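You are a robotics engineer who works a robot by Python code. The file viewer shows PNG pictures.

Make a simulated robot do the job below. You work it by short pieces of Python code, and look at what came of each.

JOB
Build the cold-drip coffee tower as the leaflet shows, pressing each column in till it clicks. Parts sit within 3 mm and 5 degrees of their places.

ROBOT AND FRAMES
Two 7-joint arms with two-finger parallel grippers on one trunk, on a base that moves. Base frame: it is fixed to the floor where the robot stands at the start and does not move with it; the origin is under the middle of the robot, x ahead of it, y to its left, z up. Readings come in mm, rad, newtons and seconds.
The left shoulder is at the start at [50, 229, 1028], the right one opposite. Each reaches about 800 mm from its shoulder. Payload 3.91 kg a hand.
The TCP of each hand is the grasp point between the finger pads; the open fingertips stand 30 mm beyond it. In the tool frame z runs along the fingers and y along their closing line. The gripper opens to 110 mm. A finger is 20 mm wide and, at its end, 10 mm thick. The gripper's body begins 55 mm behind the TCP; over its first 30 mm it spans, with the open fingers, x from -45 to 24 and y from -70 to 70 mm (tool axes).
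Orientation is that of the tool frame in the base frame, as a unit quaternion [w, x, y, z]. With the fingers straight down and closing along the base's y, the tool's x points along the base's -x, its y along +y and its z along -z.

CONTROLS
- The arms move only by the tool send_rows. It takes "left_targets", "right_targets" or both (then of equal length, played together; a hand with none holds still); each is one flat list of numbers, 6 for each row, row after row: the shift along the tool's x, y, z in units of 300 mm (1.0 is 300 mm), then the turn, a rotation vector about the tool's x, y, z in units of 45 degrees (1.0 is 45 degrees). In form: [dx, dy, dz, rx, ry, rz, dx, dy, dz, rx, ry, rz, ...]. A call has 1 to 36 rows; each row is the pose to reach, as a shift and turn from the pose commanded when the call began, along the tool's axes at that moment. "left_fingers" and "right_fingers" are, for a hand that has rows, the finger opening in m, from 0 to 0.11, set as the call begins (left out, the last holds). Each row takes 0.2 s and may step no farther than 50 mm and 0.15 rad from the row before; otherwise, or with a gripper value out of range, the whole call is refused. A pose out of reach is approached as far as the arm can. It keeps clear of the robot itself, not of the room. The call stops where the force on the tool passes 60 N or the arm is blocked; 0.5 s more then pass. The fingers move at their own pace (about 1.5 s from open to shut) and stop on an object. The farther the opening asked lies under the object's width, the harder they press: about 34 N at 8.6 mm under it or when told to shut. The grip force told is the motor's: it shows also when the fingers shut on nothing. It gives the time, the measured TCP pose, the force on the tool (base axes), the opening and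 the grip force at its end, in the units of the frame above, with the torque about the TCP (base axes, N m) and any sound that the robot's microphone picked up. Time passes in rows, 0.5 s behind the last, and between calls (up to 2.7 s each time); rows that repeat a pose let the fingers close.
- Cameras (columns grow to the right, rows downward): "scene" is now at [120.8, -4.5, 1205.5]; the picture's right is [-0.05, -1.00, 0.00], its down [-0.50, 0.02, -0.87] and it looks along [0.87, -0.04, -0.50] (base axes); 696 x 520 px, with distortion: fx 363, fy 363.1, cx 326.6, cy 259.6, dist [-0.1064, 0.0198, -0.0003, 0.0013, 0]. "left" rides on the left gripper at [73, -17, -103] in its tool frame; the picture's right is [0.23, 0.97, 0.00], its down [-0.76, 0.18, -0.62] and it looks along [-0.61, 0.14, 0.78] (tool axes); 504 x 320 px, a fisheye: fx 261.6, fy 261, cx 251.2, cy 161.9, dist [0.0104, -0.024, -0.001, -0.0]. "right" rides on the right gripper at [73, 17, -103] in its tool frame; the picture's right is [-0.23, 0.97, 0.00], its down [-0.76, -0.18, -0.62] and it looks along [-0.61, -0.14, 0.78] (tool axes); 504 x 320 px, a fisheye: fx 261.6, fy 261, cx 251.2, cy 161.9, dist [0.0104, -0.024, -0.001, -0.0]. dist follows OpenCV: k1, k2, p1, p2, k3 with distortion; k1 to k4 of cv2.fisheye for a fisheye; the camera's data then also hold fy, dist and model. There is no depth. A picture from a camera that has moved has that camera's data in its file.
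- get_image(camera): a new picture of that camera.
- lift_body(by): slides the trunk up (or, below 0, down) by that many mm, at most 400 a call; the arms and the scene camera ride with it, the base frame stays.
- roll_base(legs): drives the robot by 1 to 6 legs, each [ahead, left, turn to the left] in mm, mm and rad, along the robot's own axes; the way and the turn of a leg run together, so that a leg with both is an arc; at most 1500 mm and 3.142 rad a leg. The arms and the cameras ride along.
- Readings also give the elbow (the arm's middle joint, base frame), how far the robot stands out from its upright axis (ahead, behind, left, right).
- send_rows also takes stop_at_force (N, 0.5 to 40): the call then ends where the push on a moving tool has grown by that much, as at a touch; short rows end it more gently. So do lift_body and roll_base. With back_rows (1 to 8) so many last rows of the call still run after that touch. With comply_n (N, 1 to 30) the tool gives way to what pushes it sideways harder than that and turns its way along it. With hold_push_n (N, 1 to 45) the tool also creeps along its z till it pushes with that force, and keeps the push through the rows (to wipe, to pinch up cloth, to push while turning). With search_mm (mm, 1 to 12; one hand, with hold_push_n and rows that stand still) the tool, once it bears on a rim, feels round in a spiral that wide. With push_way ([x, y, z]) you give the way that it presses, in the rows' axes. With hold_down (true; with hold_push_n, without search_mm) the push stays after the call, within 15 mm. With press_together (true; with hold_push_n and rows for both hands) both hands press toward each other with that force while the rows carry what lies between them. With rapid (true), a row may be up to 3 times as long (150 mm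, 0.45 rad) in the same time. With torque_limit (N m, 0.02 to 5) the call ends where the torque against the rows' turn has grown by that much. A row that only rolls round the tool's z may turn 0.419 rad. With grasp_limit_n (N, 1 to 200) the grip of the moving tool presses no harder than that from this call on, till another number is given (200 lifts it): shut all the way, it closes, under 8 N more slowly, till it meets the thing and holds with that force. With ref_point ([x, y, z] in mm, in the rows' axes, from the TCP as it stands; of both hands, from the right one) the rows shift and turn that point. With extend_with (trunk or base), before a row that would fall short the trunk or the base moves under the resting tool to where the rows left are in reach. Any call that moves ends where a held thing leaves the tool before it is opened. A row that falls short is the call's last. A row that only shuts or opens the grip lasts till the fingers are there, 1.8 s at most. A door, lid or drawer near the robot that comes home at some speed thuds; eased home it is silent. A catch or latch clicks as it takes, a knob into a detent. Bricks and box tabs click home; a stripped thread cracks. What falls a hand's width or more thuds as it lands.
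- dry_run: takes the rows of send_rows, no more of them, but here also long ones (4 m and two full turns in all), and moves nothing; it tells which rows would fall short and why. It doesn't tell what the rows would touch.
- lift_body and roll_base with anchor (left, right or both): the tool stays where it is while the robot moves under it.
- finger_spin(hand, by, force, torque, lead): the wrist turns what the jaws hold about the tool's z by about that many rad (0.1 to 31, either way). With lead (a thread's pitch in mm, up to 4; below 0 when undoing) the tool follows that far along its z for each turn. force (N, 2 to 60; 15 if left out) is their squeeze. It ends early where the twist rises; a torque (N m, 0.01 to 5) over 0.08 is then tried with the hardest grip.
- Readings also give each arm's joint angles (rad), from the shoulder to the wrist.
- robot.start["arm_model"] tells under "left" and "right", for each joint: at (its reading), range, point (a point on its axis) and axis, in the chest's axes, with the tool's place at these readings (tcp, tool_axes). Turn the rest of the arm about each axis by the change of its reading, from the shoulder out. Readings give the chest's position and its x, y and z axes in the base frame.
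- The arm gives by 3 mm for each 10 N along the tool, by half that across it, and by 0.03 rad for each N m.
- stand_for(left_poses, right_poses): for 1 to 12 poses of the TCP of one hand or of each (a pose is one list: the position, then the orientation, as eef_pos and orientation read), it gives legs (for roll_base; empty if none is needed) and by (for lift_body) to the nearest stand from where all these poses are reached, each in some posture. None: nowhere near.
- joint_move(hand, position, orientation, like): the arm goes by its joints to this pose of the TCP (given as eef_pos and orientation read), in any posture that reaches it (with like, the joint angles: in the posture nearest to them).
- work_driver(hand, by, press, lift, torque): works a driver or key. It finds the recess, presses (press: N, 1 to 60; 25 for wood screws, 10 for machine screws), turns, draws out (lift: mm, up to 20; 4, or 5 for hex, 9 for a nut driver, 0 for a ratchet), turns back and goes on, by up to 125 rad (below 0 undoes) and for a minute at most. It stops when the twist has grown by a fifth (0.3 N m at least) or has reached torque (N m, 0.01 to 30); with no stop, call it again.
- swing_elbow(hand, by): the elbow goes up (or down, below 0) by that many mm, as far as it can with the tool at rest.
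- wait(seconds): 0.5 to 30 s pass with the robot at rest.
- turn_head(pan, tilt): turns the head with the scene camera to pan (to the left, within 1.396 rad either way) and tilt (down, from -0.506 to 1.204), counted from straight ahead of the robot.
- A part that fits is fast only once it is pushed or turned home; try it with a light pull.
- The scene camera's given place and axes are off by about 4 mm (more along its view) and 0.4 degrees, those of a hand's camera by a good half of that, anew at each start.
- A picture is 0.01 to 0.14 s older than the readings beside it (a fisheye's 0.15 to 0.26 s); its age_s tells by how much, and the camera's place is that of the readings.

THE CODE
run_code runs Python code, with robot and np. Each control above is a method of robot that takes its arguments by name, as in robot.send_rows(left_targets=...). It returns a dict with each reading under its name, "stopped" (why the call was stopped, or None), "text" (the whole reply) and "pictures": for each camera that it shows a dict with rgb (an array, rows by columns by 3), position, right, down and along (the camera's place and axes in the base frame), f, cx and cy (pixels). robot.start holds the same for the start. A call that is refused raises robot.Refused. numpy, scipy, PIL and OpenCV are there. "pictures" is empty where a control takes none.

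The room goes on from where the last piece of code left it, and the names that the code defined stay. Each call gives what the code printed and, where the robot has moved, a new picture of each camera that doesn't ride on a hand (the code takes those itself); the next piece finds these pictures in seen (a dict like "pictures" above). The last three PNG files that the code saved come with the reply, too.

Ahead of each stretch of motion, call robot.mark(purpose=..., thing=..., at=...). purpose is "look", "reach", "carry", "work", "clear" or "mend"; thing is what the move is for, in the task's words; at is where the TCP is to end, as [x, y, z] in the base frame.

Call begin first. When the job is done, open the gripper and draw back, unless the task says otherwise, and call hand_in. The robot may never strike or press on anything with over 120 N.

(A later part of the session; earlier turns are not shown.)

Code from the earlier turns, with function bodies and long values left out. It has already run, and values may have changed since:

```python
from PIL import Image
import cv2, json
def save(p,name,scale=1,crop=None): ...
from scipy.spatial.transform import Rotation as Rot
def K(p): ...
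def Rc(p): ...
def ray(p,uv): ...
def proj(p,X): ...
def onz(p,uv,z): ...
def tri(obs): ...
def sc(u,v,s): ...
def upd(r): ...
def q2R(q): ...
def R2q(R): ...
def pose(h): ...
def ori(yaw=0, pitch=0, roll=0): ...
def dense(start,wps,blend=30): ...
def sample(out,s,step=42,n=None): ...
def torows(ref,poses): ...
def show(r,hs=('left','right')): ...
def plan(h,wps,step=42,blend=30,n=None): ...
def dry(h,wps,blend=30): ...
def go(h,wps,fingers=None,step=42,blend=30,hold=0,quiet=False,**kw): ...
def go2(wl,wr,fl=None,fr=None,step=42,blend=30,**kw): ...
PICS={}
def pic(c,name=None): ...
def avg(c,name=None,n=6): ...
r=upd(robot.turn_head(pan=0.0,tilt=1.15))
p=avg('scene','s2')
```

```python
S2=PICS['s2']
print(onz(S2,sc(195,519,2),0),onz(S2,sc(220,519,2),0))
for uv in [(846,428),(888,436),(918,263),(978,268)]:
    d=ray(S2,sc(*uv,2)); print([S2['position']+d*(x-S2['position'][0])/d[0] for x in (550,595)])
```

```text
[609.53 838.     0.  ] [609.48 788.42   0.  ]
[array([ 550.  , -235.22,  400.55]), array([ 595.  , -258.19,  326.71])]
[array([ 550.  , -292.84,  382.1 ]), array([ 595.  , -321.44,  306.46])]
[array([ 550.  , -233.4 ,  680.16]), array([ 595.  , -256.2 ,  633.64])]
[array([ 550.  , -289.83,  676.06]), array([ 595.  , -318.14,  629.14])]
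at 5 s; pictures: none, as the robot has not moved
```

```python
robot.mark(purpose='reach',thing='tower parts on the table',at=[580,490,965])
r=upd(robot.roll_base(legs=[[290,50,0]])); print(r['text'])
r=upd(robot.turn_head(pan=0.25,tilt=0.62))
p=avg('scene','s3'); save(p,'s.png',2); print({k:v for k,v in p.items() if k!='rgb'})
save(avg('left','l3'),'l.png',2.5);save(avg('right','r3'),'r.png',2.5)
```

```text
clock: 7.3
left_eef_pos: [577.1, 488.6, 963.9]
left_orientation: [0.001, -0.173, 0.985, -0.002]
left_force: [-0.4, 0.4, 0.1]
left_torque: [-0.03, 0.0, 0.01]
left_opening: 110.2
left_finger_force: 0.1
left_joint angles: [1.503, 1.693, -1.061, 2.079, 1.806, -1.946, 0.78]
left_elbow: [318.5, 588.2, 1038.6]
right_eef_pos: [666.1, -126.1, 966.4]
right_orientation: [0.0, -0.001, 1.0, -0.001]
right_force: [-0.5, 0.6, -0.1]
right_torque: [-0.02, 0.03, 0.0]
right_opening: 110.1
right_finger_force: 0.1
right_joint angles: [1.515, 0.764, -1.059, 2.032, -1.386, 2.011, -1.843]
right_elbow: [574.4, -382.9, 1025.4]
trunk travel left (down, up): [-248.0, 255.0]
robot x, y, heading: [287.9, 47.6, 0.003]
stands out: [422.0, 295.0, 599.0, 500.0]
chest position: [289.0, 49.1, 1028.0]
chest axes: [[1.0, 0.0016, 0.0001], [-0.0016, 1.0, -0.0002], [-0.0001, 0.0002, 1.0]]
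head pan, tilt: [-0.002, 1.15]
{'position': array([ 404.5,   71.2, 1196.6]), 'right': array([ 0.25, -0.97,  0.  ]), 'down': array([-0.56, -0.15, -0.81]), 'along': array([ 0.79,  0.2 , -0.58]), 'f': 363.0, 'cx': 326.6, 'cy': 259.6, 'fy': 363.1, 'dist': array([-0.11,  0.02, -0.  ,  0.  ,  0.  ]), 'model': 'radial', 'age_s': 0.028}
at 9 s; pictures: scene, s.png, l.png, r.png
```

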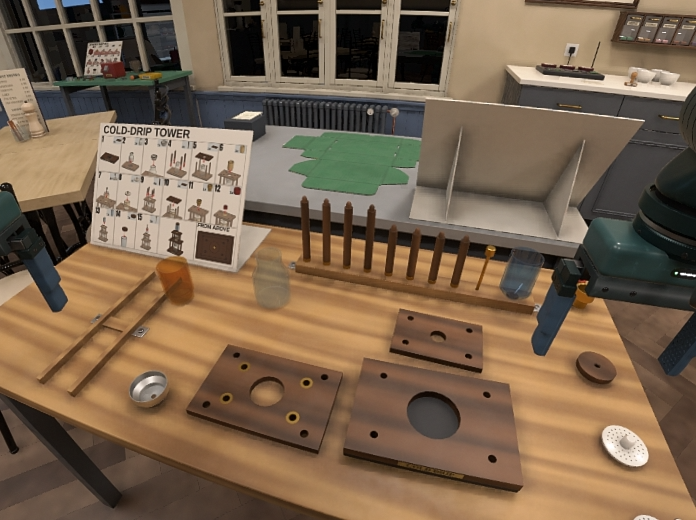

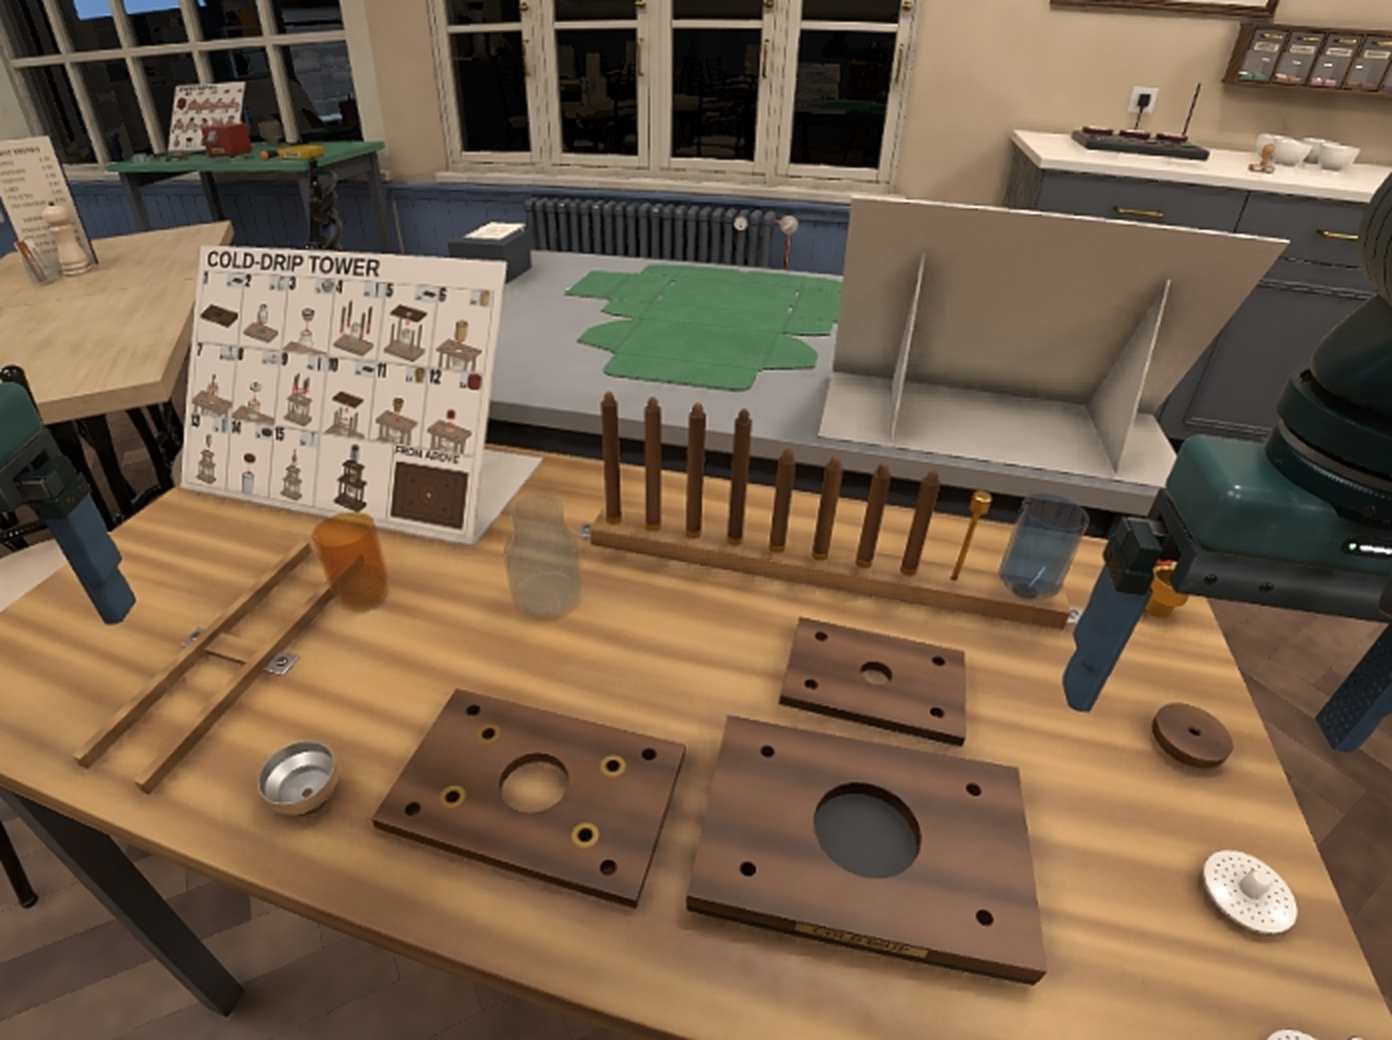

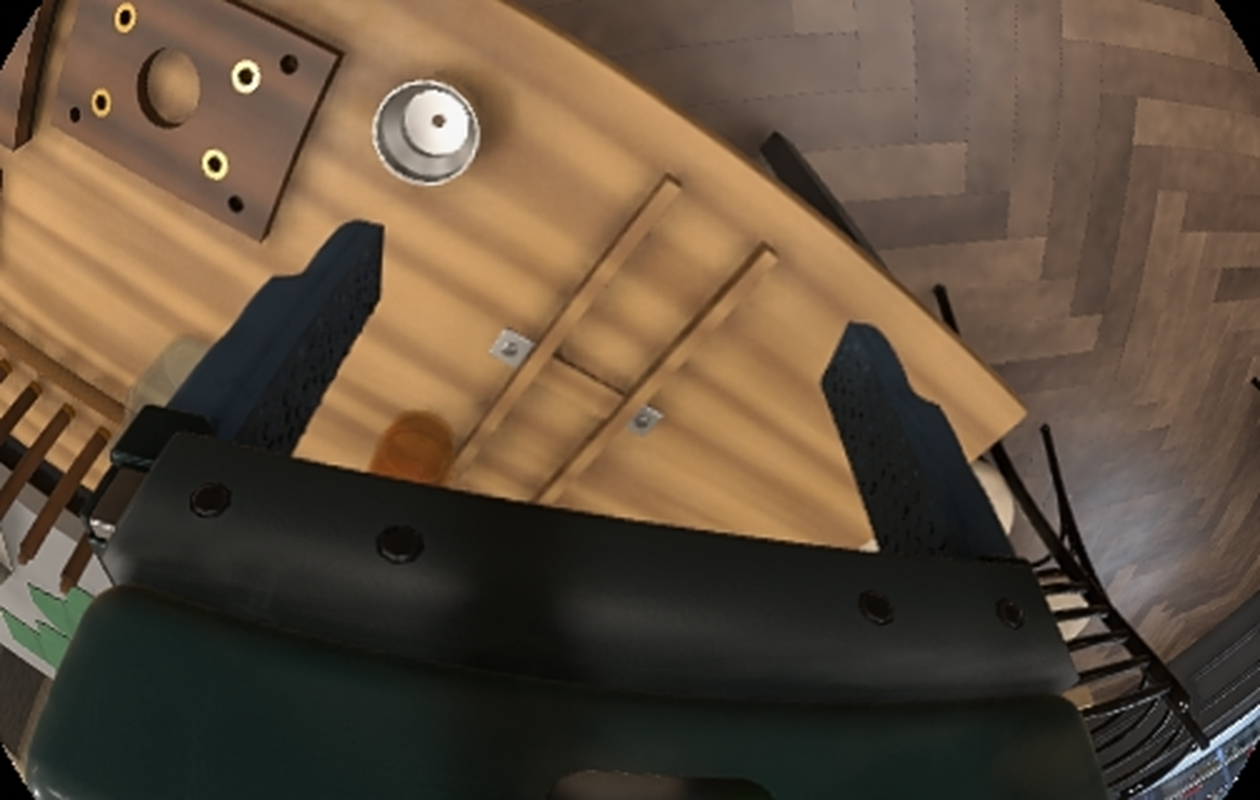

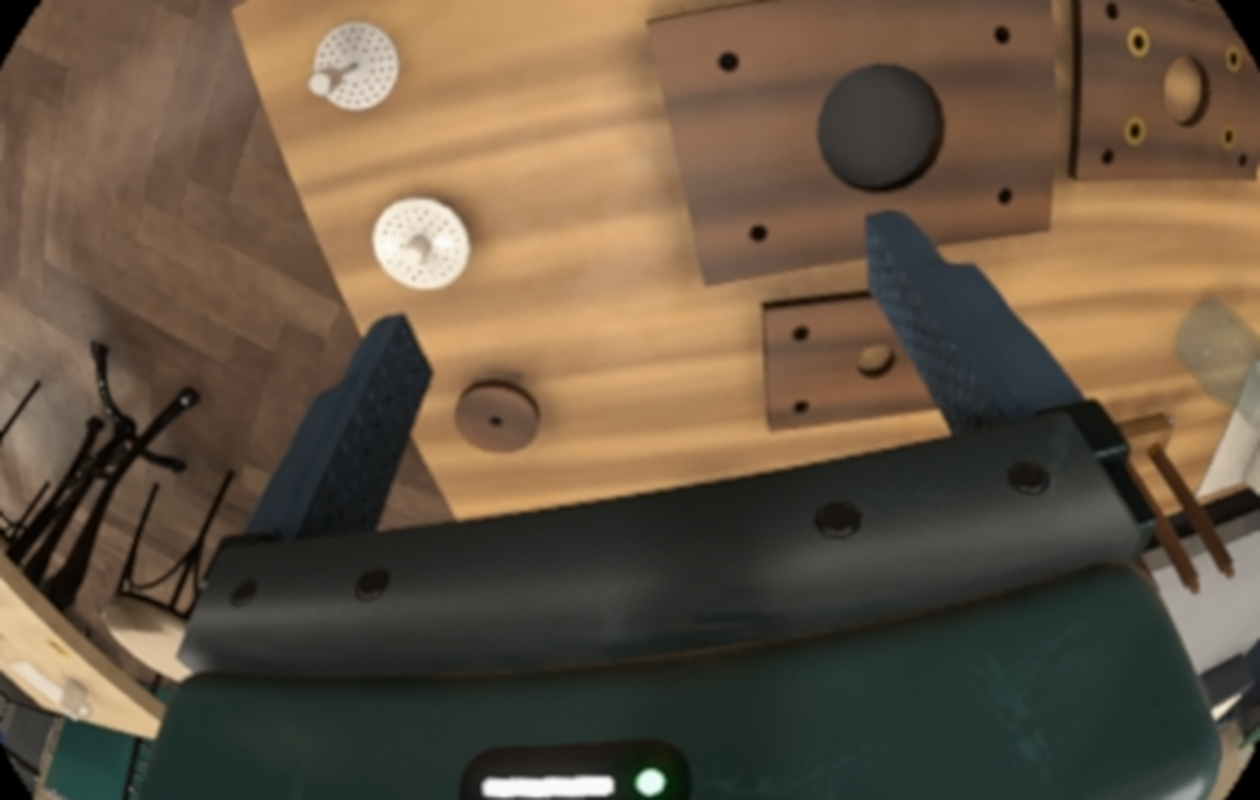

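```python
S3=PICS['s3']
src=np.float32([sc(201,245,2),sc(506,261,2),sc(474,543,2),sc(180,488,2)])
H=cv2.getPerspectiveTransform(src,np.float32([[0,0],[1500,0],[1500,1100],[0,1100]]))
w=cv2.warpPerspective(S3['rgb'],H,(1500,1100),flags=cv2.INTER_LANCZOS4); Image.fromarray(w).save('s.png')
save(S3,'a.png',7,(140,180,380,330)); save(S3,'b.png',7,(380,210,610,390))
```

```text
at 9 s; pictures: s.png, a.png, b.png
```

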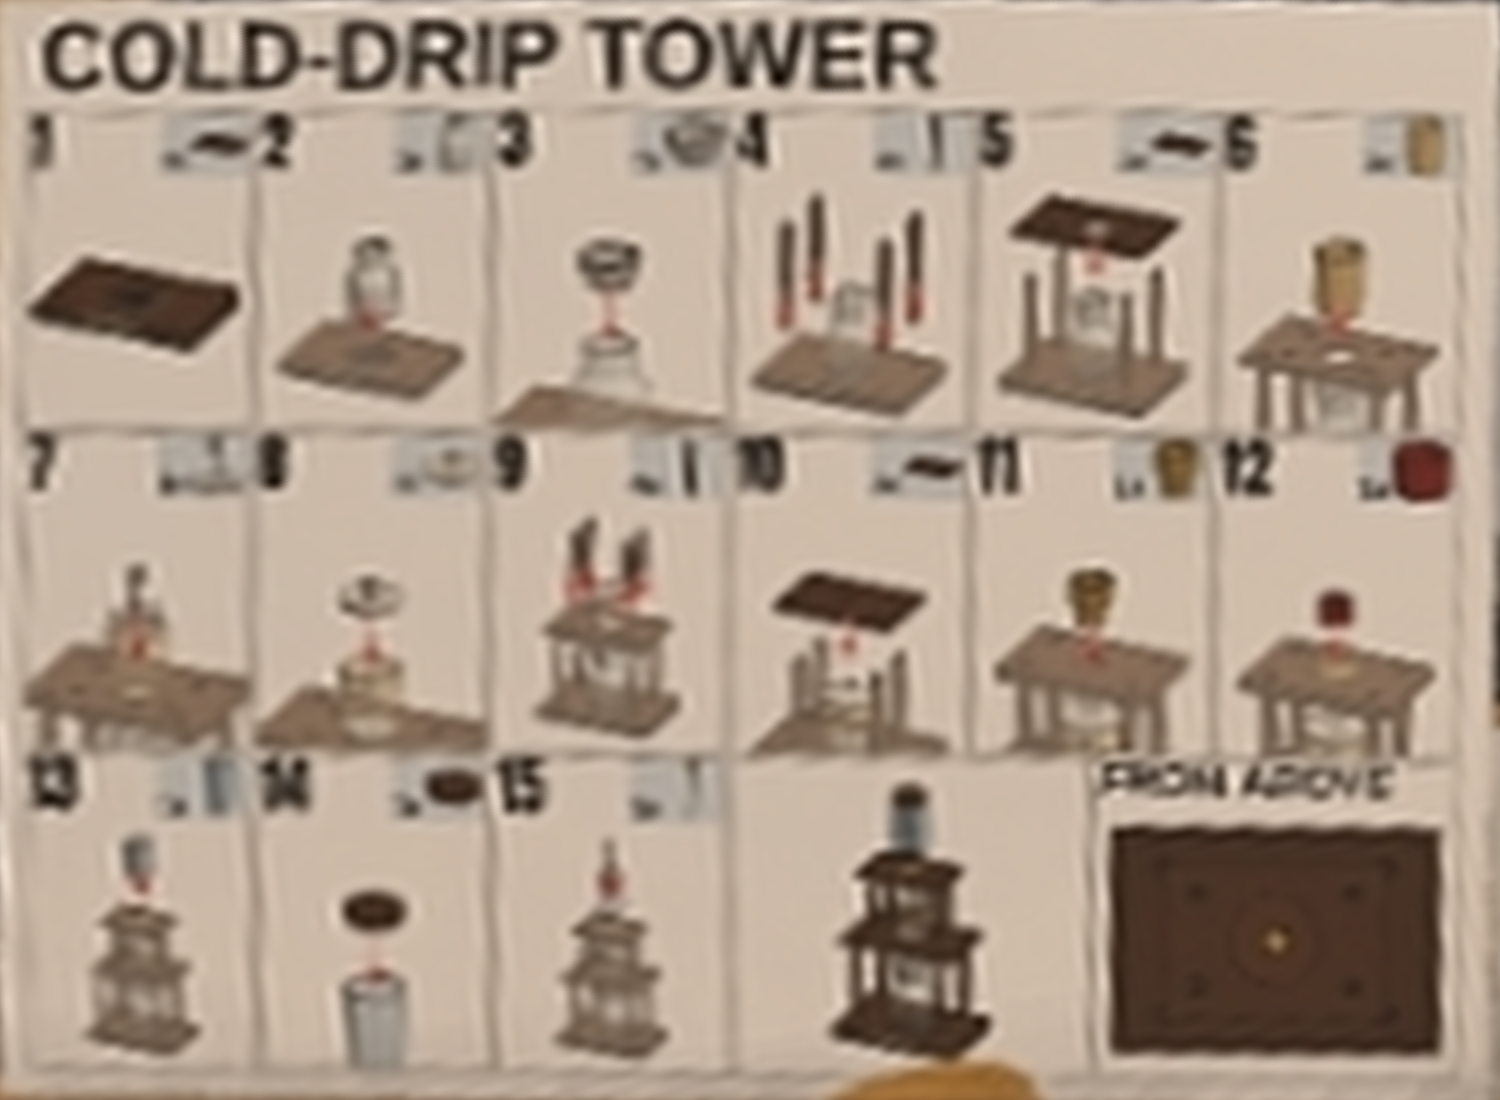

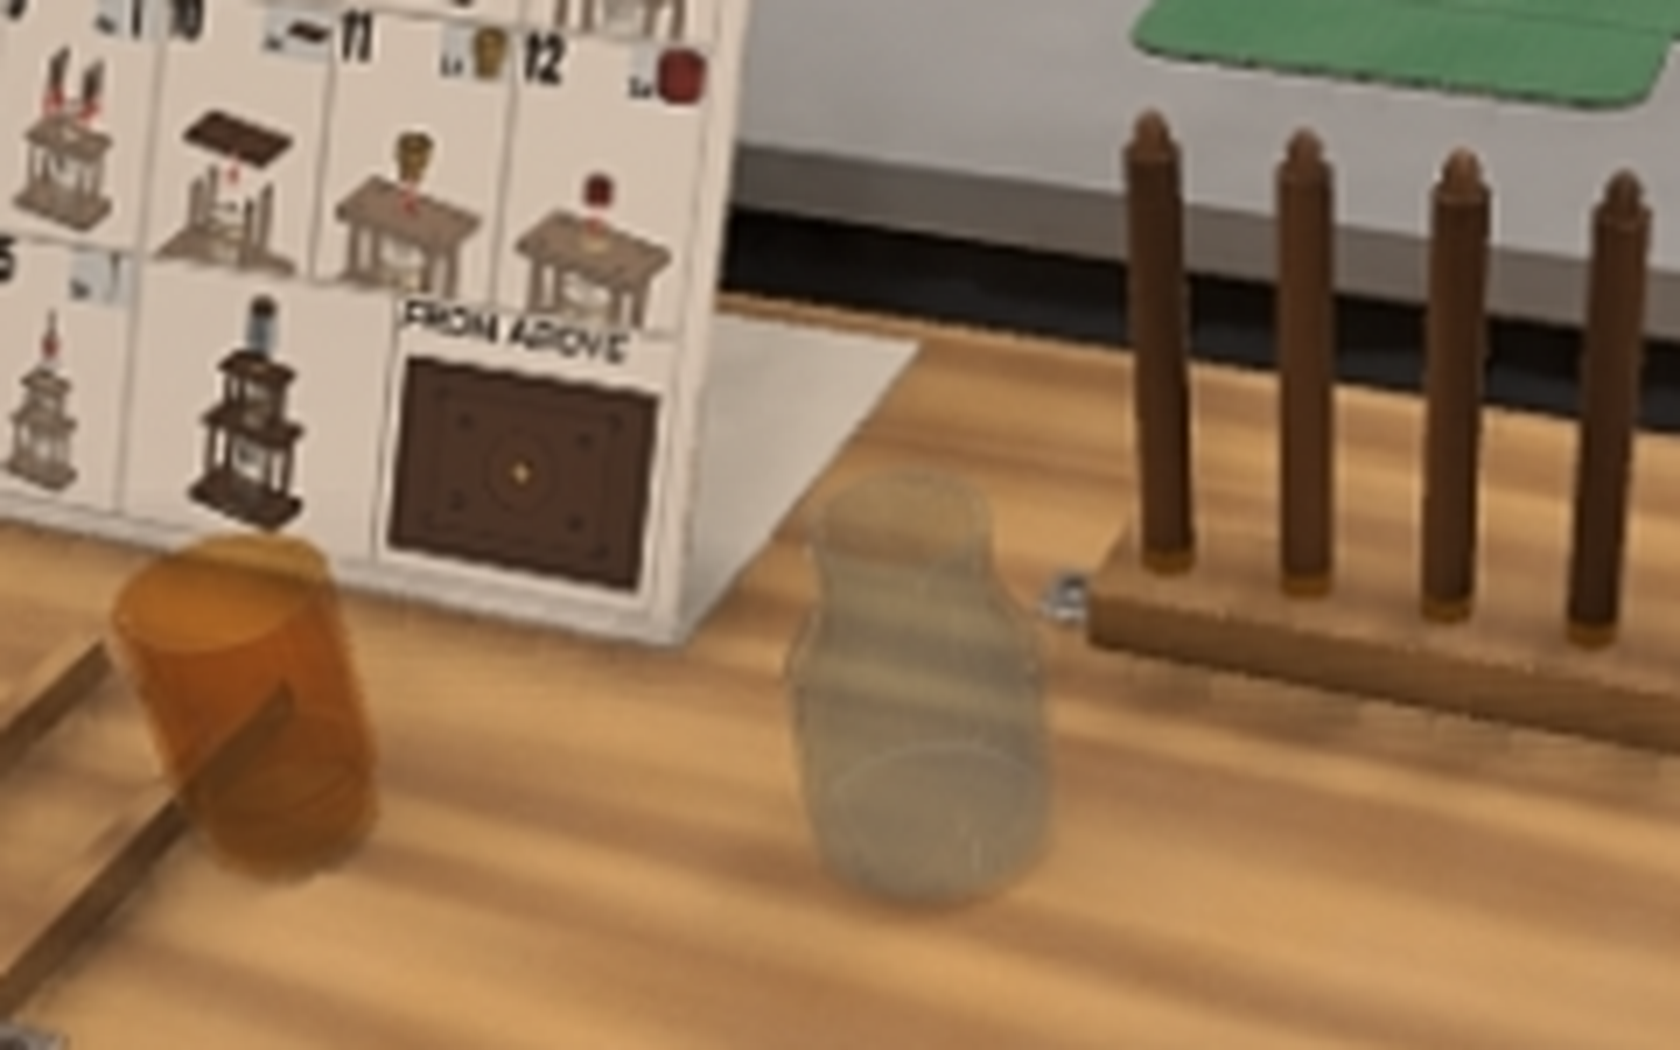

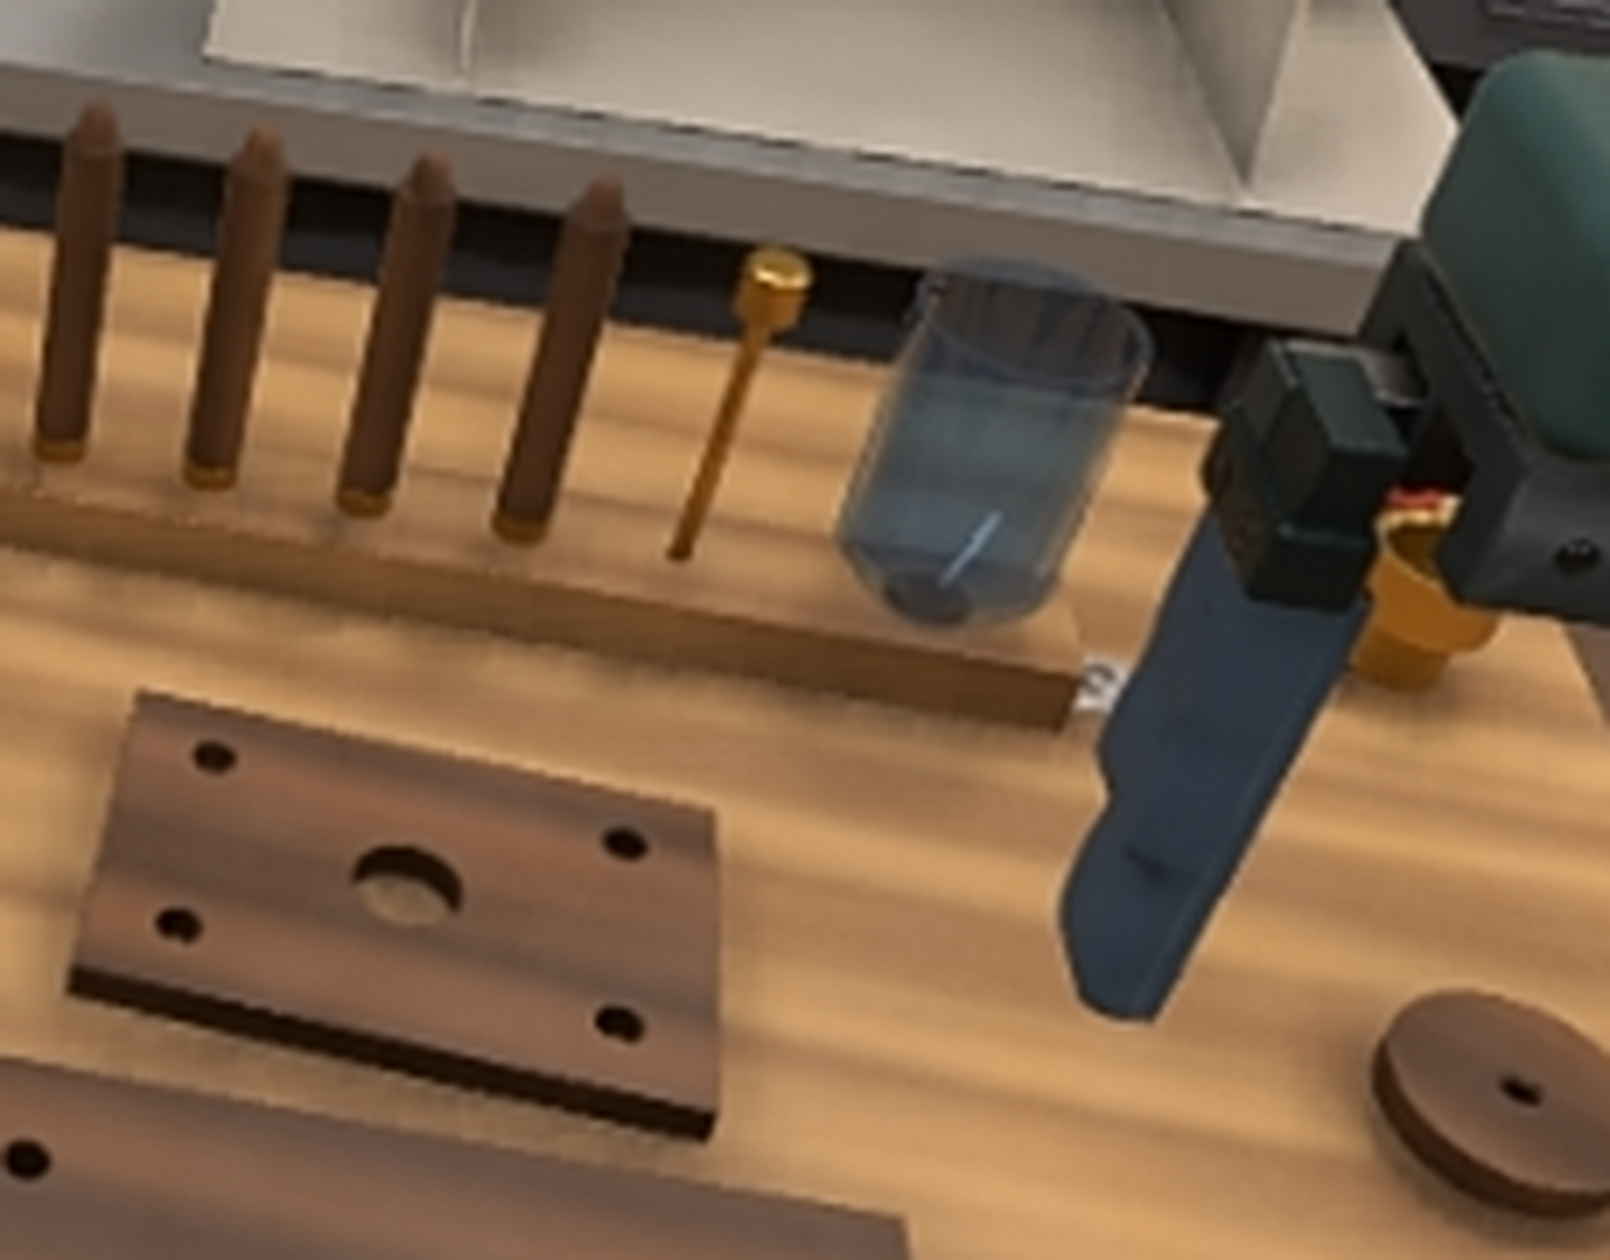

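```python
from scipy.optimize import least_squares
from scipy import ndimage as ndi
LM={}
for n,uv,z in [('bNL',(748,869),772),('bNR',(984,917),772),('bFL',(767,751),772),('bFR',(973,789),772),
  ('mNL',(412,808),762),('mNR',(608,867),762),('mFL',(472,710),762),('mFR',(649,754),762),
  ('kNL',(452,796),762),('kNR',(585,834),762),('kFL',(489,733),762),('kFR',(612,765),762),
  ('tNL',(811,684),762),('tNR',(937,712),762),('tFL',(821,636),762),('tFR',(938,661),762),('lid',(1194,731),765)]:
    LM[n]=onz(S3,sc(*uv,2),z)
def blob(p,uv,r=5,it=3):
    g=p['rgb'][...,0].astype(float); H,W=g.shape
    u,v=uv
    if not(r+3<u<W-r-3 and 2<v<H-r-3): return None
    x0,y0=int(round(u)),int(round(v)); gs=ndi.gaussian_filter(g,1)
    ya=max(0,y0-r); sub=gs[ya:y0+r+1,x0-r:x0+r+1]; j,i=np.unravel_index(sub.argmin(),sub.shape); u,v=x0-r+i,ya+j
    yy,xx=np.mgrid[:H,:W]
    for k in range(it):
        d=np.hypot(xx-u,yy-v); bg=np.median(g[(d>r)&(d<r+2.5)]); lo=g[d<2].min()
        if bg-lo<25: return None
        w=np.clip((bg-(bg-lo)*.25-g)/((bg-lo)*.4),0,1)*(d<r+1)
        u,v=(w*xx).sum()/w.sum(),(w*yy).sum()/w.sum()
    return np.array([u,v])
OBS={}
tiles=[]
for pn,p in PICS.items():
    row=[]
    for n,X in LM.items():
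        uv=proj(p,X); rr=max(3,int(round(p['f']*6/np.linalg.norm(X-p['position'])))+1)
        b=blob(p,uv,rr)
        t=np.zeros((90,90,3),np.uint8)
        if b is not None:
            OBS[pn,n]=b
            M=np.float32([[5,0,44.5-5*b[0]],[0,5,44.5-5*b[1]]]); t=cv2.warpAffine(p['rgb'],M,(90,90),flags=cv2.INTER_CUBIC)
            cv2.circle(t,(45,45),1,(0,255,0),-1)
        cv2.putText(t,pn+' '+n,(1,10),0,.38,(255,255,255)); row.append(t)
    tiles.append(np.hstack(row))
Image.fromarray(np.vstack(tiles)).save('a.png')
for n in LM: print(n,LM[n])
```

```text
bNL [638.79  72.37 772.  ]
bNR [639.6  -68.07 772.  ]
bFL [729.14  72.96 772.  ]
bFR [729.9  -67.93 772.  ]
mNL [628.47 297.66 762.  ]
mNR [623.9  157.56 762.  ]
mFL [717.29 294.97 762.  ]
mFR [713.5  154.53 762.  ]
kNL [644.61 275.59 762.  ]
kNR [641.95 178.75 762.  ]
kFL [700.82 273.3  762.  ]
kFR [697.82 177.39 762.  ]
tNL [808.63  47.63 762.  ]
tNR [802.67 -49.29 762.  ]
tFL [864.68  43.84 762.  ]
tFR [858.22 -52.74 762.  ]
lid [ 823.77 -245.02  765.  ]
at 9 s; pictures: a.png
```

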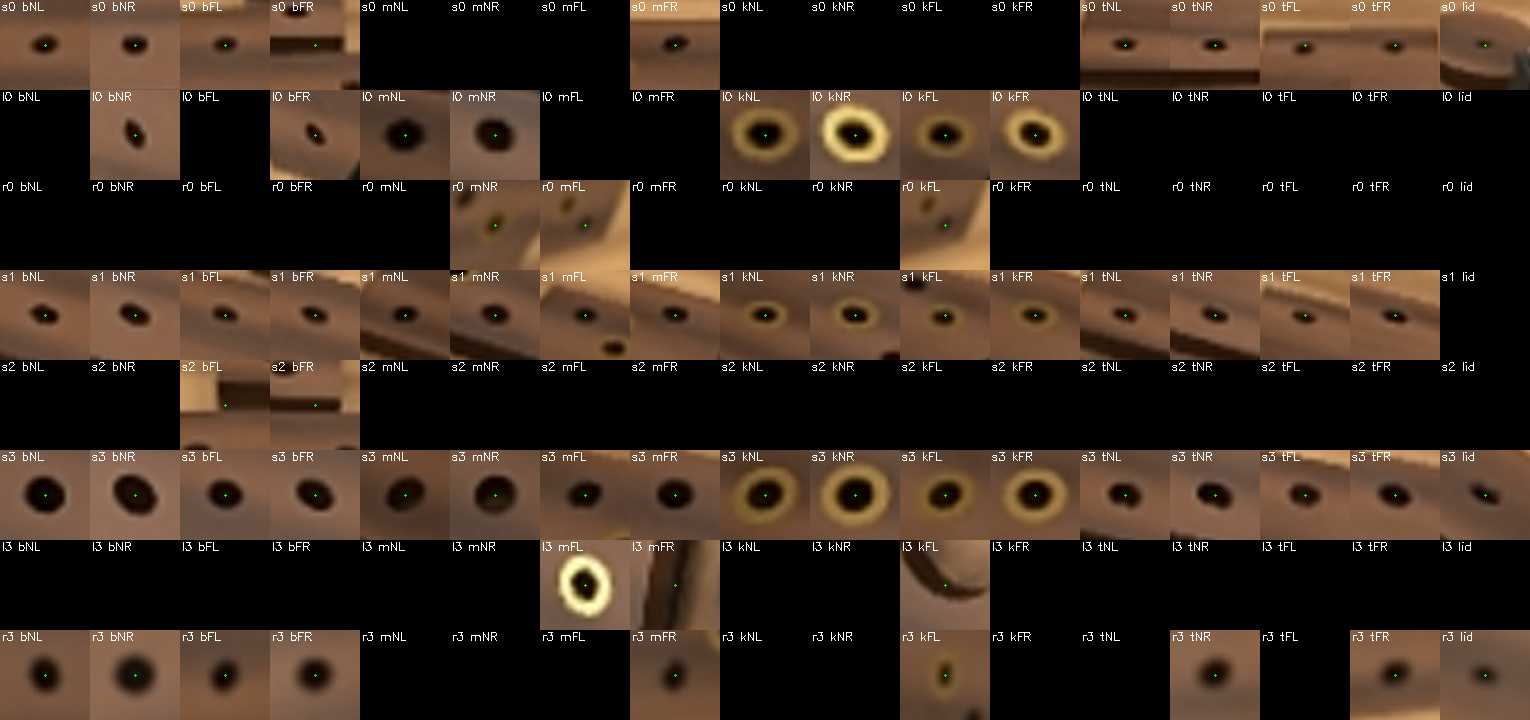

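```python
seeds={
's0':(2,dict(bNL=(546,663),bNR=(702,657),bFL=(552,603),bFR=(693,598),mNL=(298,686),mNR=(450,686),mFR=(470,623),kNL=(327,672),kNR=(431,673),kFR=(445,633),tNL=(581,567),tNR=(670,567),tFL=(586,540),tFR=(670,540),lid=(839,550))),
's2':(2,dict(bNL=(567,121),bNR=(740,120),bFL=(573,55),bFR=(734,55),mNL=(301,152),mNR=(464,148),mFL=(327,85),mFR=(481,81),kNL=(330,136),kNR=(442,134),kFL=(346,96),kFR=(454,93),tNL=(606,17),tNR=(709,20))),
'l0':(2.5,dict(bNR=(66,310),bFR=(98,422),mNL=(668,393),mNR=(402,336),mFL=(624,506),mFR=(396,460),kNL=(620,409),kNR=(440,371),kFL=(596,481),kFR=(432,448))),
'r0':(2.5,dict(mNR=(1122,381),kNR=(1138,394),mNL=(1233,357),kNL=(1213,378))),
'l3':(2.5,dict(mNL=(289,64),mFL=(236,204),mFR=(75,114),kNL=(246,76),kFL=(215,164),kNR=(125,17),kFR=(101,102))),
'r3':(2.5,dict(bNR=(728,61),bNL=(1002,35),bFR=(758,233),bFL=(1005,196),tNR=(800,333),tFR=(800,406),lid=(495,420),mFR=(1107,156),kNR=(1138,42),kFR=(1135,130),kNL=(1233,58),kFL=(1228,136))),
}
OBS={k:v for k,v in OBS.items() if k[0] in('s1','s3')}
def addobs(pn,s,d):
    p=PICS[pn]
    for n,uv in d.items():
        rr=max(3,int(round(p['f']*6/np.linalg.norm(LM[n]-p['position'])))+(0 if n[0]=='k' else 1))
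        b=blob(p,sc(*uv,s),rr)
        if b is None or np.linalg.norm(b-sc(*uv,s))>1.5: print('manual',pn,n,b,sc(*uv,s)); b=np.array(sc(*uv,s))
        OBS[pn,n]=b
for pn,(s,d) in seeds.items(): addobs(pn,s,d)
CAL={c:np.zeros(6) for c in 'slr'}; PADJ={}
def adj(p,c,e=None):
    q=dict(p); R=Rc(p); pos=np.array(p['position'],float)+R@c[:3]; R=R@Rot.from_rotvec(c[3:]/1000).as_matrix()
    if e is not None: pos=pos+e[:3]; R=Rot.from_rotvec(e[3:]/1000).as_matrix()@R
    q['position']=pos; q['right'],q['down'],q['along']=R.T; return q
def C(pn,own=True): return adj(PICS[pn],CAL[pn[0]],PADJ.get(pn) if own else None)
PLANES=[['bNL','bNR','bFL','bFR'],['mNL','mNR','mFL','mFR','kNL','kNR','kFL','kFR'],['tNL','tNR','tFL','tFR']]
PRIOR={}
def bundle(verbose=True):
    pns=sorted({k[0] for k in OBS}); lns=sorted({k[1] for k in OBS})
    by={pn:[(lns.index(n),uv) for (q,n),uv in OBS.items() if q==pn] for pn in pns}
    x0=np.r_[np.concatenate([CAL[c] for c in 'slr']),np.concatenate([PADJ.get(p,np.zeros(6)) for p in pns]),np.concatenate([LM[n] for n in lns])]
    def un(x): return dict(zip('slr',x[:18].reshape(3,6))),dict(zip(pns,x[18:18+6*len(pns)].reshape(-1,6))),x[18+6*len(pns):].reshape(-1,3)
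    def f(x,rep=False):
        cal,pa,X=un(x); r=[]
        for pn in pns:
            q=adj(PICS[pn],cal[pn[0]],pa[pn]); e=proj(q,X[[i for i,_ in by[pn]]])-np.array([u for _,u in by[pn]])
            if rep: print(pn,'rms',np.sqrt((e**2).mean()).round(2),'max',np.abs(e).max().round(2),pa[pn])
            r+=[e.ravel()/.25,pa[pn]/np.array([.6]*3+[1.5]*3)]
        r+=[cal['s']/np.array([3,3,5,5,5,5]),cal['l']/np.array([2,2,3,3,3,3]),cal['r']/np.array([2,2,3,3,3,3])]
        for pl in PLANES:
            z=X[[lns.index(n) for n in pl if n in lns],2]
            if len(z): r.append((z-z.mean())/.15)
        for n,(v,sg) in PRIOR.items():
            if n in lns: r.append((X[lns.index(n)]-v)/sg)
        return np.concatenate(r)
    s=least_squares(f,x0,loss='soft_l1',f_scale=2.); cal,pa,X=un(s.x)
    CAL.update(cal);PADJ.update(pa);LM.update(dict(zip(lns,X)))
    if verbose: f(s.x,True); print(CAL)
bundle()
for n in LM: print(n,LM[n])
```

```text
manual l0 mFL [248.53 205.86] (249.3, 202.1)
manual r0 mNR [448.18 149.71] (448.5, 152.1)
manual r0 kNL [486.27 151.56] (484.9, 150.9)
l0 rms 0.06 max 0.12 [ 0.02  0.1  -0.06  0.05  0.07  0.4 ]
l3 rms 0.09 max 0.2 [-0.14  0.06 -0.05  0.08  0.39 -0.01]
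r0 rms 0.15 max 0.29 [ 0.19 -0.14  0.06  0.08 -0.48 -0.86]
r3 rms 0.07 max 0.19 [-0.08  0.07 -0.01 -0.71 -0.31 -0.29]
s0 rms 0.14 max 0.59 [ 0.18 -0.09  0.05  0.09  0.25 -0.26]
s1 rms 0.14 max 0.59 [-0.1   0.03  0.08 -0.1   0.64 -0.22]
s2 rms 0.07 max 0.16 [ 0.01 -0.05  0.14  0.3  -0.56 -0.05]
s3 rms 0.11 max 0.39 [-0.08  0.02 -0.23 -0.12 -0.18  0.27]
{'s': array([ 0.49, -0.33, -1.85, -1.93, -1.01,  4.14]), 'l': array([ 2.99, -1.08,  1.39,  1.37,  2.16, -0.4 ]), 'r': array([-0.49,  1.51,  0.86, -4.47, -5.59,  2.68])}
bNL [652.54  73.25 743.58]
bNR [652.56 -77.02 743.55]
bFL [748.14  73.38 743.57]
bFR [748.65 -77.05 743.57]
mNL [642.4  314.62 730.85]
mNR [637.43 164.56 730.88]
mFL [738.55 311.41 730.9 ]
mFR [733.21 161.37 730.85]
kNL [660.14 291.08 730.9 ]
kNR [656.58 187.04 730.93]
kFL [720.12 289.02 730.95]
kFR [716.64 184.99 730.91]
tNL [835.39  46.29 730.37]
tNR [828.69 -57.6  730.36]
tFL [896.54  42.   730.4 ]
tFR [889.04 -61.9  730.39]
lid [ 851.2  -267.94  731.77]
at 9 s; pictures: none, as the robot has not moved
```

```python
def zoom(p,c,w,h,s,grid=5):
    # crop centred at pixel c; ticks in source pixel coords
    x0,y0=c[0]-w/2,c[1]-h/2
    M=np.float32([[s,0,-s*x0],[0,s,-s*y0]]); t=cv2.warpAffine(p['rgb'],M,(int(w*s),int(h*s)),flags=cv2.INTER_CUBIC)
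    if grid:
        for u in range(int(np.ceil(x0/grid))*grid,int(x0+w)+1,grid):
            X=int(round((u-x0)*s)); cv2.line(t,(X,0),(X,6),(255,255,255),1)
            if u%(2*grid)==0: cv2.putText(t,str(u),(X-12,18),0,.4,(255,255,255))
        for v in range(int(np.ceil(y0/grid))*grid,int(y0+h)+1,grid):
            Y=int(round((v-y0)*s)); cv2.line(t,(0,Y),(6,Y),(255,255,255),1)
            if v%(2*grid)==0: cv2.putText(t,str(v),(8,Y+4),0,.4,(255,255,255))
    return t,(lambda uv:(np.array(uv)-[x0,y0])*s)
def circ(c,r,n=48):
    a=np.linspace(0,2*np.pi,n,endpoint=False); return np.c_[c[0]+r*np.cos(a),c[1]+r*np.sin(a),np.full(n,c[2])]
def over(pns,X,size,pts=(),name='a.png',px=520,cols=3,gain=1):
    ts=[]
    for pn in pns:
        p=C(pn) if isinstance(pn,str) else pn
        w=size*p['f']/np.linalg.norm(np.array(X)-p['position'])
        t,m=zoom(p,proj(p,X),w,w,px/w+1e-6,grid=5 if w<90 else 10); t=np.ascontiguousarray(np.clip(t[:px,:px]*float(gain),0,255).astype(np.uint8))
        for i,g in enumerate(pts):
            for q in m(proj(p,np.array(g,float).reshape(-1,3))):
                if 0<=q[0]<px and 0<=q[1]<px: cv2.circle(t,(int(round(q[0])),int(round(q[1]))),1,[(0,255,0),(0,255,255),(255,0,255),(255,255,0)][i%4],-1)
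        cv2.putText(t,pn if isinstance(pn,str) else '',(px-50,px-8),0,.6,(255,255,255)); ts.append(t)
    cols=min(cols,len(ts))
    while len(ts)%cols: ts.append(np.zeros_like(ts[0]))
    im=np.vstack([np.hstack(ts[i:i+cols]) for i in range(0,len(ts),cols)])
    if name: Image.fromarray(im).save(name)
    return im
s0,s1,s2,s3=[C(n) for n in('s0','s1','s2','s3')]
def cr(u,v,s,o): a=sc(u,v,s); return (a[0]+o[0],a[1]+o[1])
tips0=[(113,80),(197,79),(282,78),(367,76),(457,139),(542,138),(627,137),(712,135)]
tips3=[cr(1151,110,7,(140,180)),cr(1304,129,7,(140,180)),cr(1462,150,7,(140,180)),cr(1624,171,7,(140,180))]+[cr(*u,7,(380,210)) for u in[(98,103),(263,127),(432,153),(606,176)]]
for a,b in zip(tips0,tips3): print(tri([(s0,cr(*a,5,(180,180))),(s3,b)]))
print('needle foot',tri([(s0,cr(795,331,5,(180,180))),(s3,cr(679,553,7,(380,210)))]))
print('needle top',tri([(s0,cr(803,172,5,(180,180))),(s3,cr(779,268,7,(380,210)))]))
print('jar hole',tri([(s0,cr(915,331,5,(180,180))),(s3,cr(927,594,7,(380,210)))]))
print('table corner',tri([(s0,sc(998,755,2)),(s2,sc(1044,246,2)),(C('r3'),sc(234,8,2.5)),(C('r0'),sc(473,380,2.5))]))
print('mid',onz(s3,[sc(*u,2) for u in[(374,818),(637,896),(686,744),(456,688)]],730.9))
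print('top',onz(s3,[cr(*u,7,(380,210)) for u in[(70,965),(717,1113),(716,812),(138,690)]],730.4))
print('base',onz(s3,[sc(*u,2) for u in[(687,895),(1046,973),(1019,769),(727,715)]],743.6))
print('carafe',onz(s3,sc(547,591,2),719),'amber',onz(s3,sc(361,592,2),719),'funnel',onz(s3,sc(307,792,2),719),'valve',onz(s0,sc(823,494,2),719))
print('filter',onz(s0,sc(908,702,2),721),'disc',onz(s3,sc(1249,893,2),728))
```

```text
(array([1019.29,  274.78,  887.84]), [0.6749068966348137, 0.674906896635137])
(array([1022.36,  231.56,  885.64]), [0.5596860777097431, 0.5596860777095775])
(array([1022.35,  187.04,  884.64]), [0.4443958274794509, 0.4443958274794257])
(array([1019.41,  142.11,  885.36]), [0.3312383415705285, 0.3312383415704679])
(array([1010.75,   96.88,  852.58]), [0.043773496977343354, 0.04377349697746809])
(array([1009.98,   52.52,  852.1 ]), [0.13325095330468192, 0.13325095330473352])
(array([1006.78,    8.11,  852.66]), [0.19929077362050301, 0.199290773620519])
(array([1004.79,  -36.33,  853.55]), [0.004895258159400667, 0.004895258159443448])
needle foot (array([996.72, -80.31, 740.86]), [0.13061092116855424, 0.1306109211684902])
needle top (array([1004.61,  -84.8 ,  832.25]), [0.8932011309858803, 0.8932011309855161])
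jar hole (array([ 992.48, -146.64,  741.85]), [0.8728766750262251, 0.8728766750263368])
table corner (array([ 536.91, -329.25,  715.06]), [0.9373992680351481, 1.8592367156418705, 1.092187005526174, 2.113137330621251])
mid [[627.8  337.67 730.9 ]
 [623.02 140.09 730.9 ]
 [749.72 135.4  730.9 ]
 [756.3  335.3  730.9 ]]
top [[816.71  70.48 730.4 ]
 [806.59 -78.29 730.4 ]
 [905.12 -85.49 730.4 ]
 [916.04  63.78 730.4 ]]
base [[ 625.51  107.64  743.6 ]
 [ 624.45 -111.53  743.6 ]
 [ 774.03 -112.62  743.6 ]
 [ 775.17  108.36  743.6 ]]
carafe [904.71 311.16 719.  ] amber [855.03 494.6  719.  ] funnel [638.25 406.76 719.  ] valve [1020.48 -291.51  719.  ]
filter [ 601.5  -267.09  721.  ] disc [ 712.77 -266.27  728.  ]
at 9 s; pictures: none, as the robot has not moved
```

```python
ZT=718.6
def rev(c,prof,z0=None): return [circ([c[0],c[1],(ZT if z0 is None else z0)+h],r) for r,h in prof]
over(['s0','s1','s3','r3','l3'],[905,311,770],170,rev([905,311],[(32,0),(34,60),(21,85),(22,105)]),'a.png')
over(['s0','s1','s2','s3','l0','l3'],[638,407,735],90,rev([638,407],[(17,0),(28,26)]),'b.png')
over(['s1','s2','s3','l3'],[855,495,760],140,rev([855,495],[(25,0),(30,12),(30,85)]),'c.png',cols=2,px=640);
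```

```text
at 9 s; pictures: a.png, b.png, c.png
```

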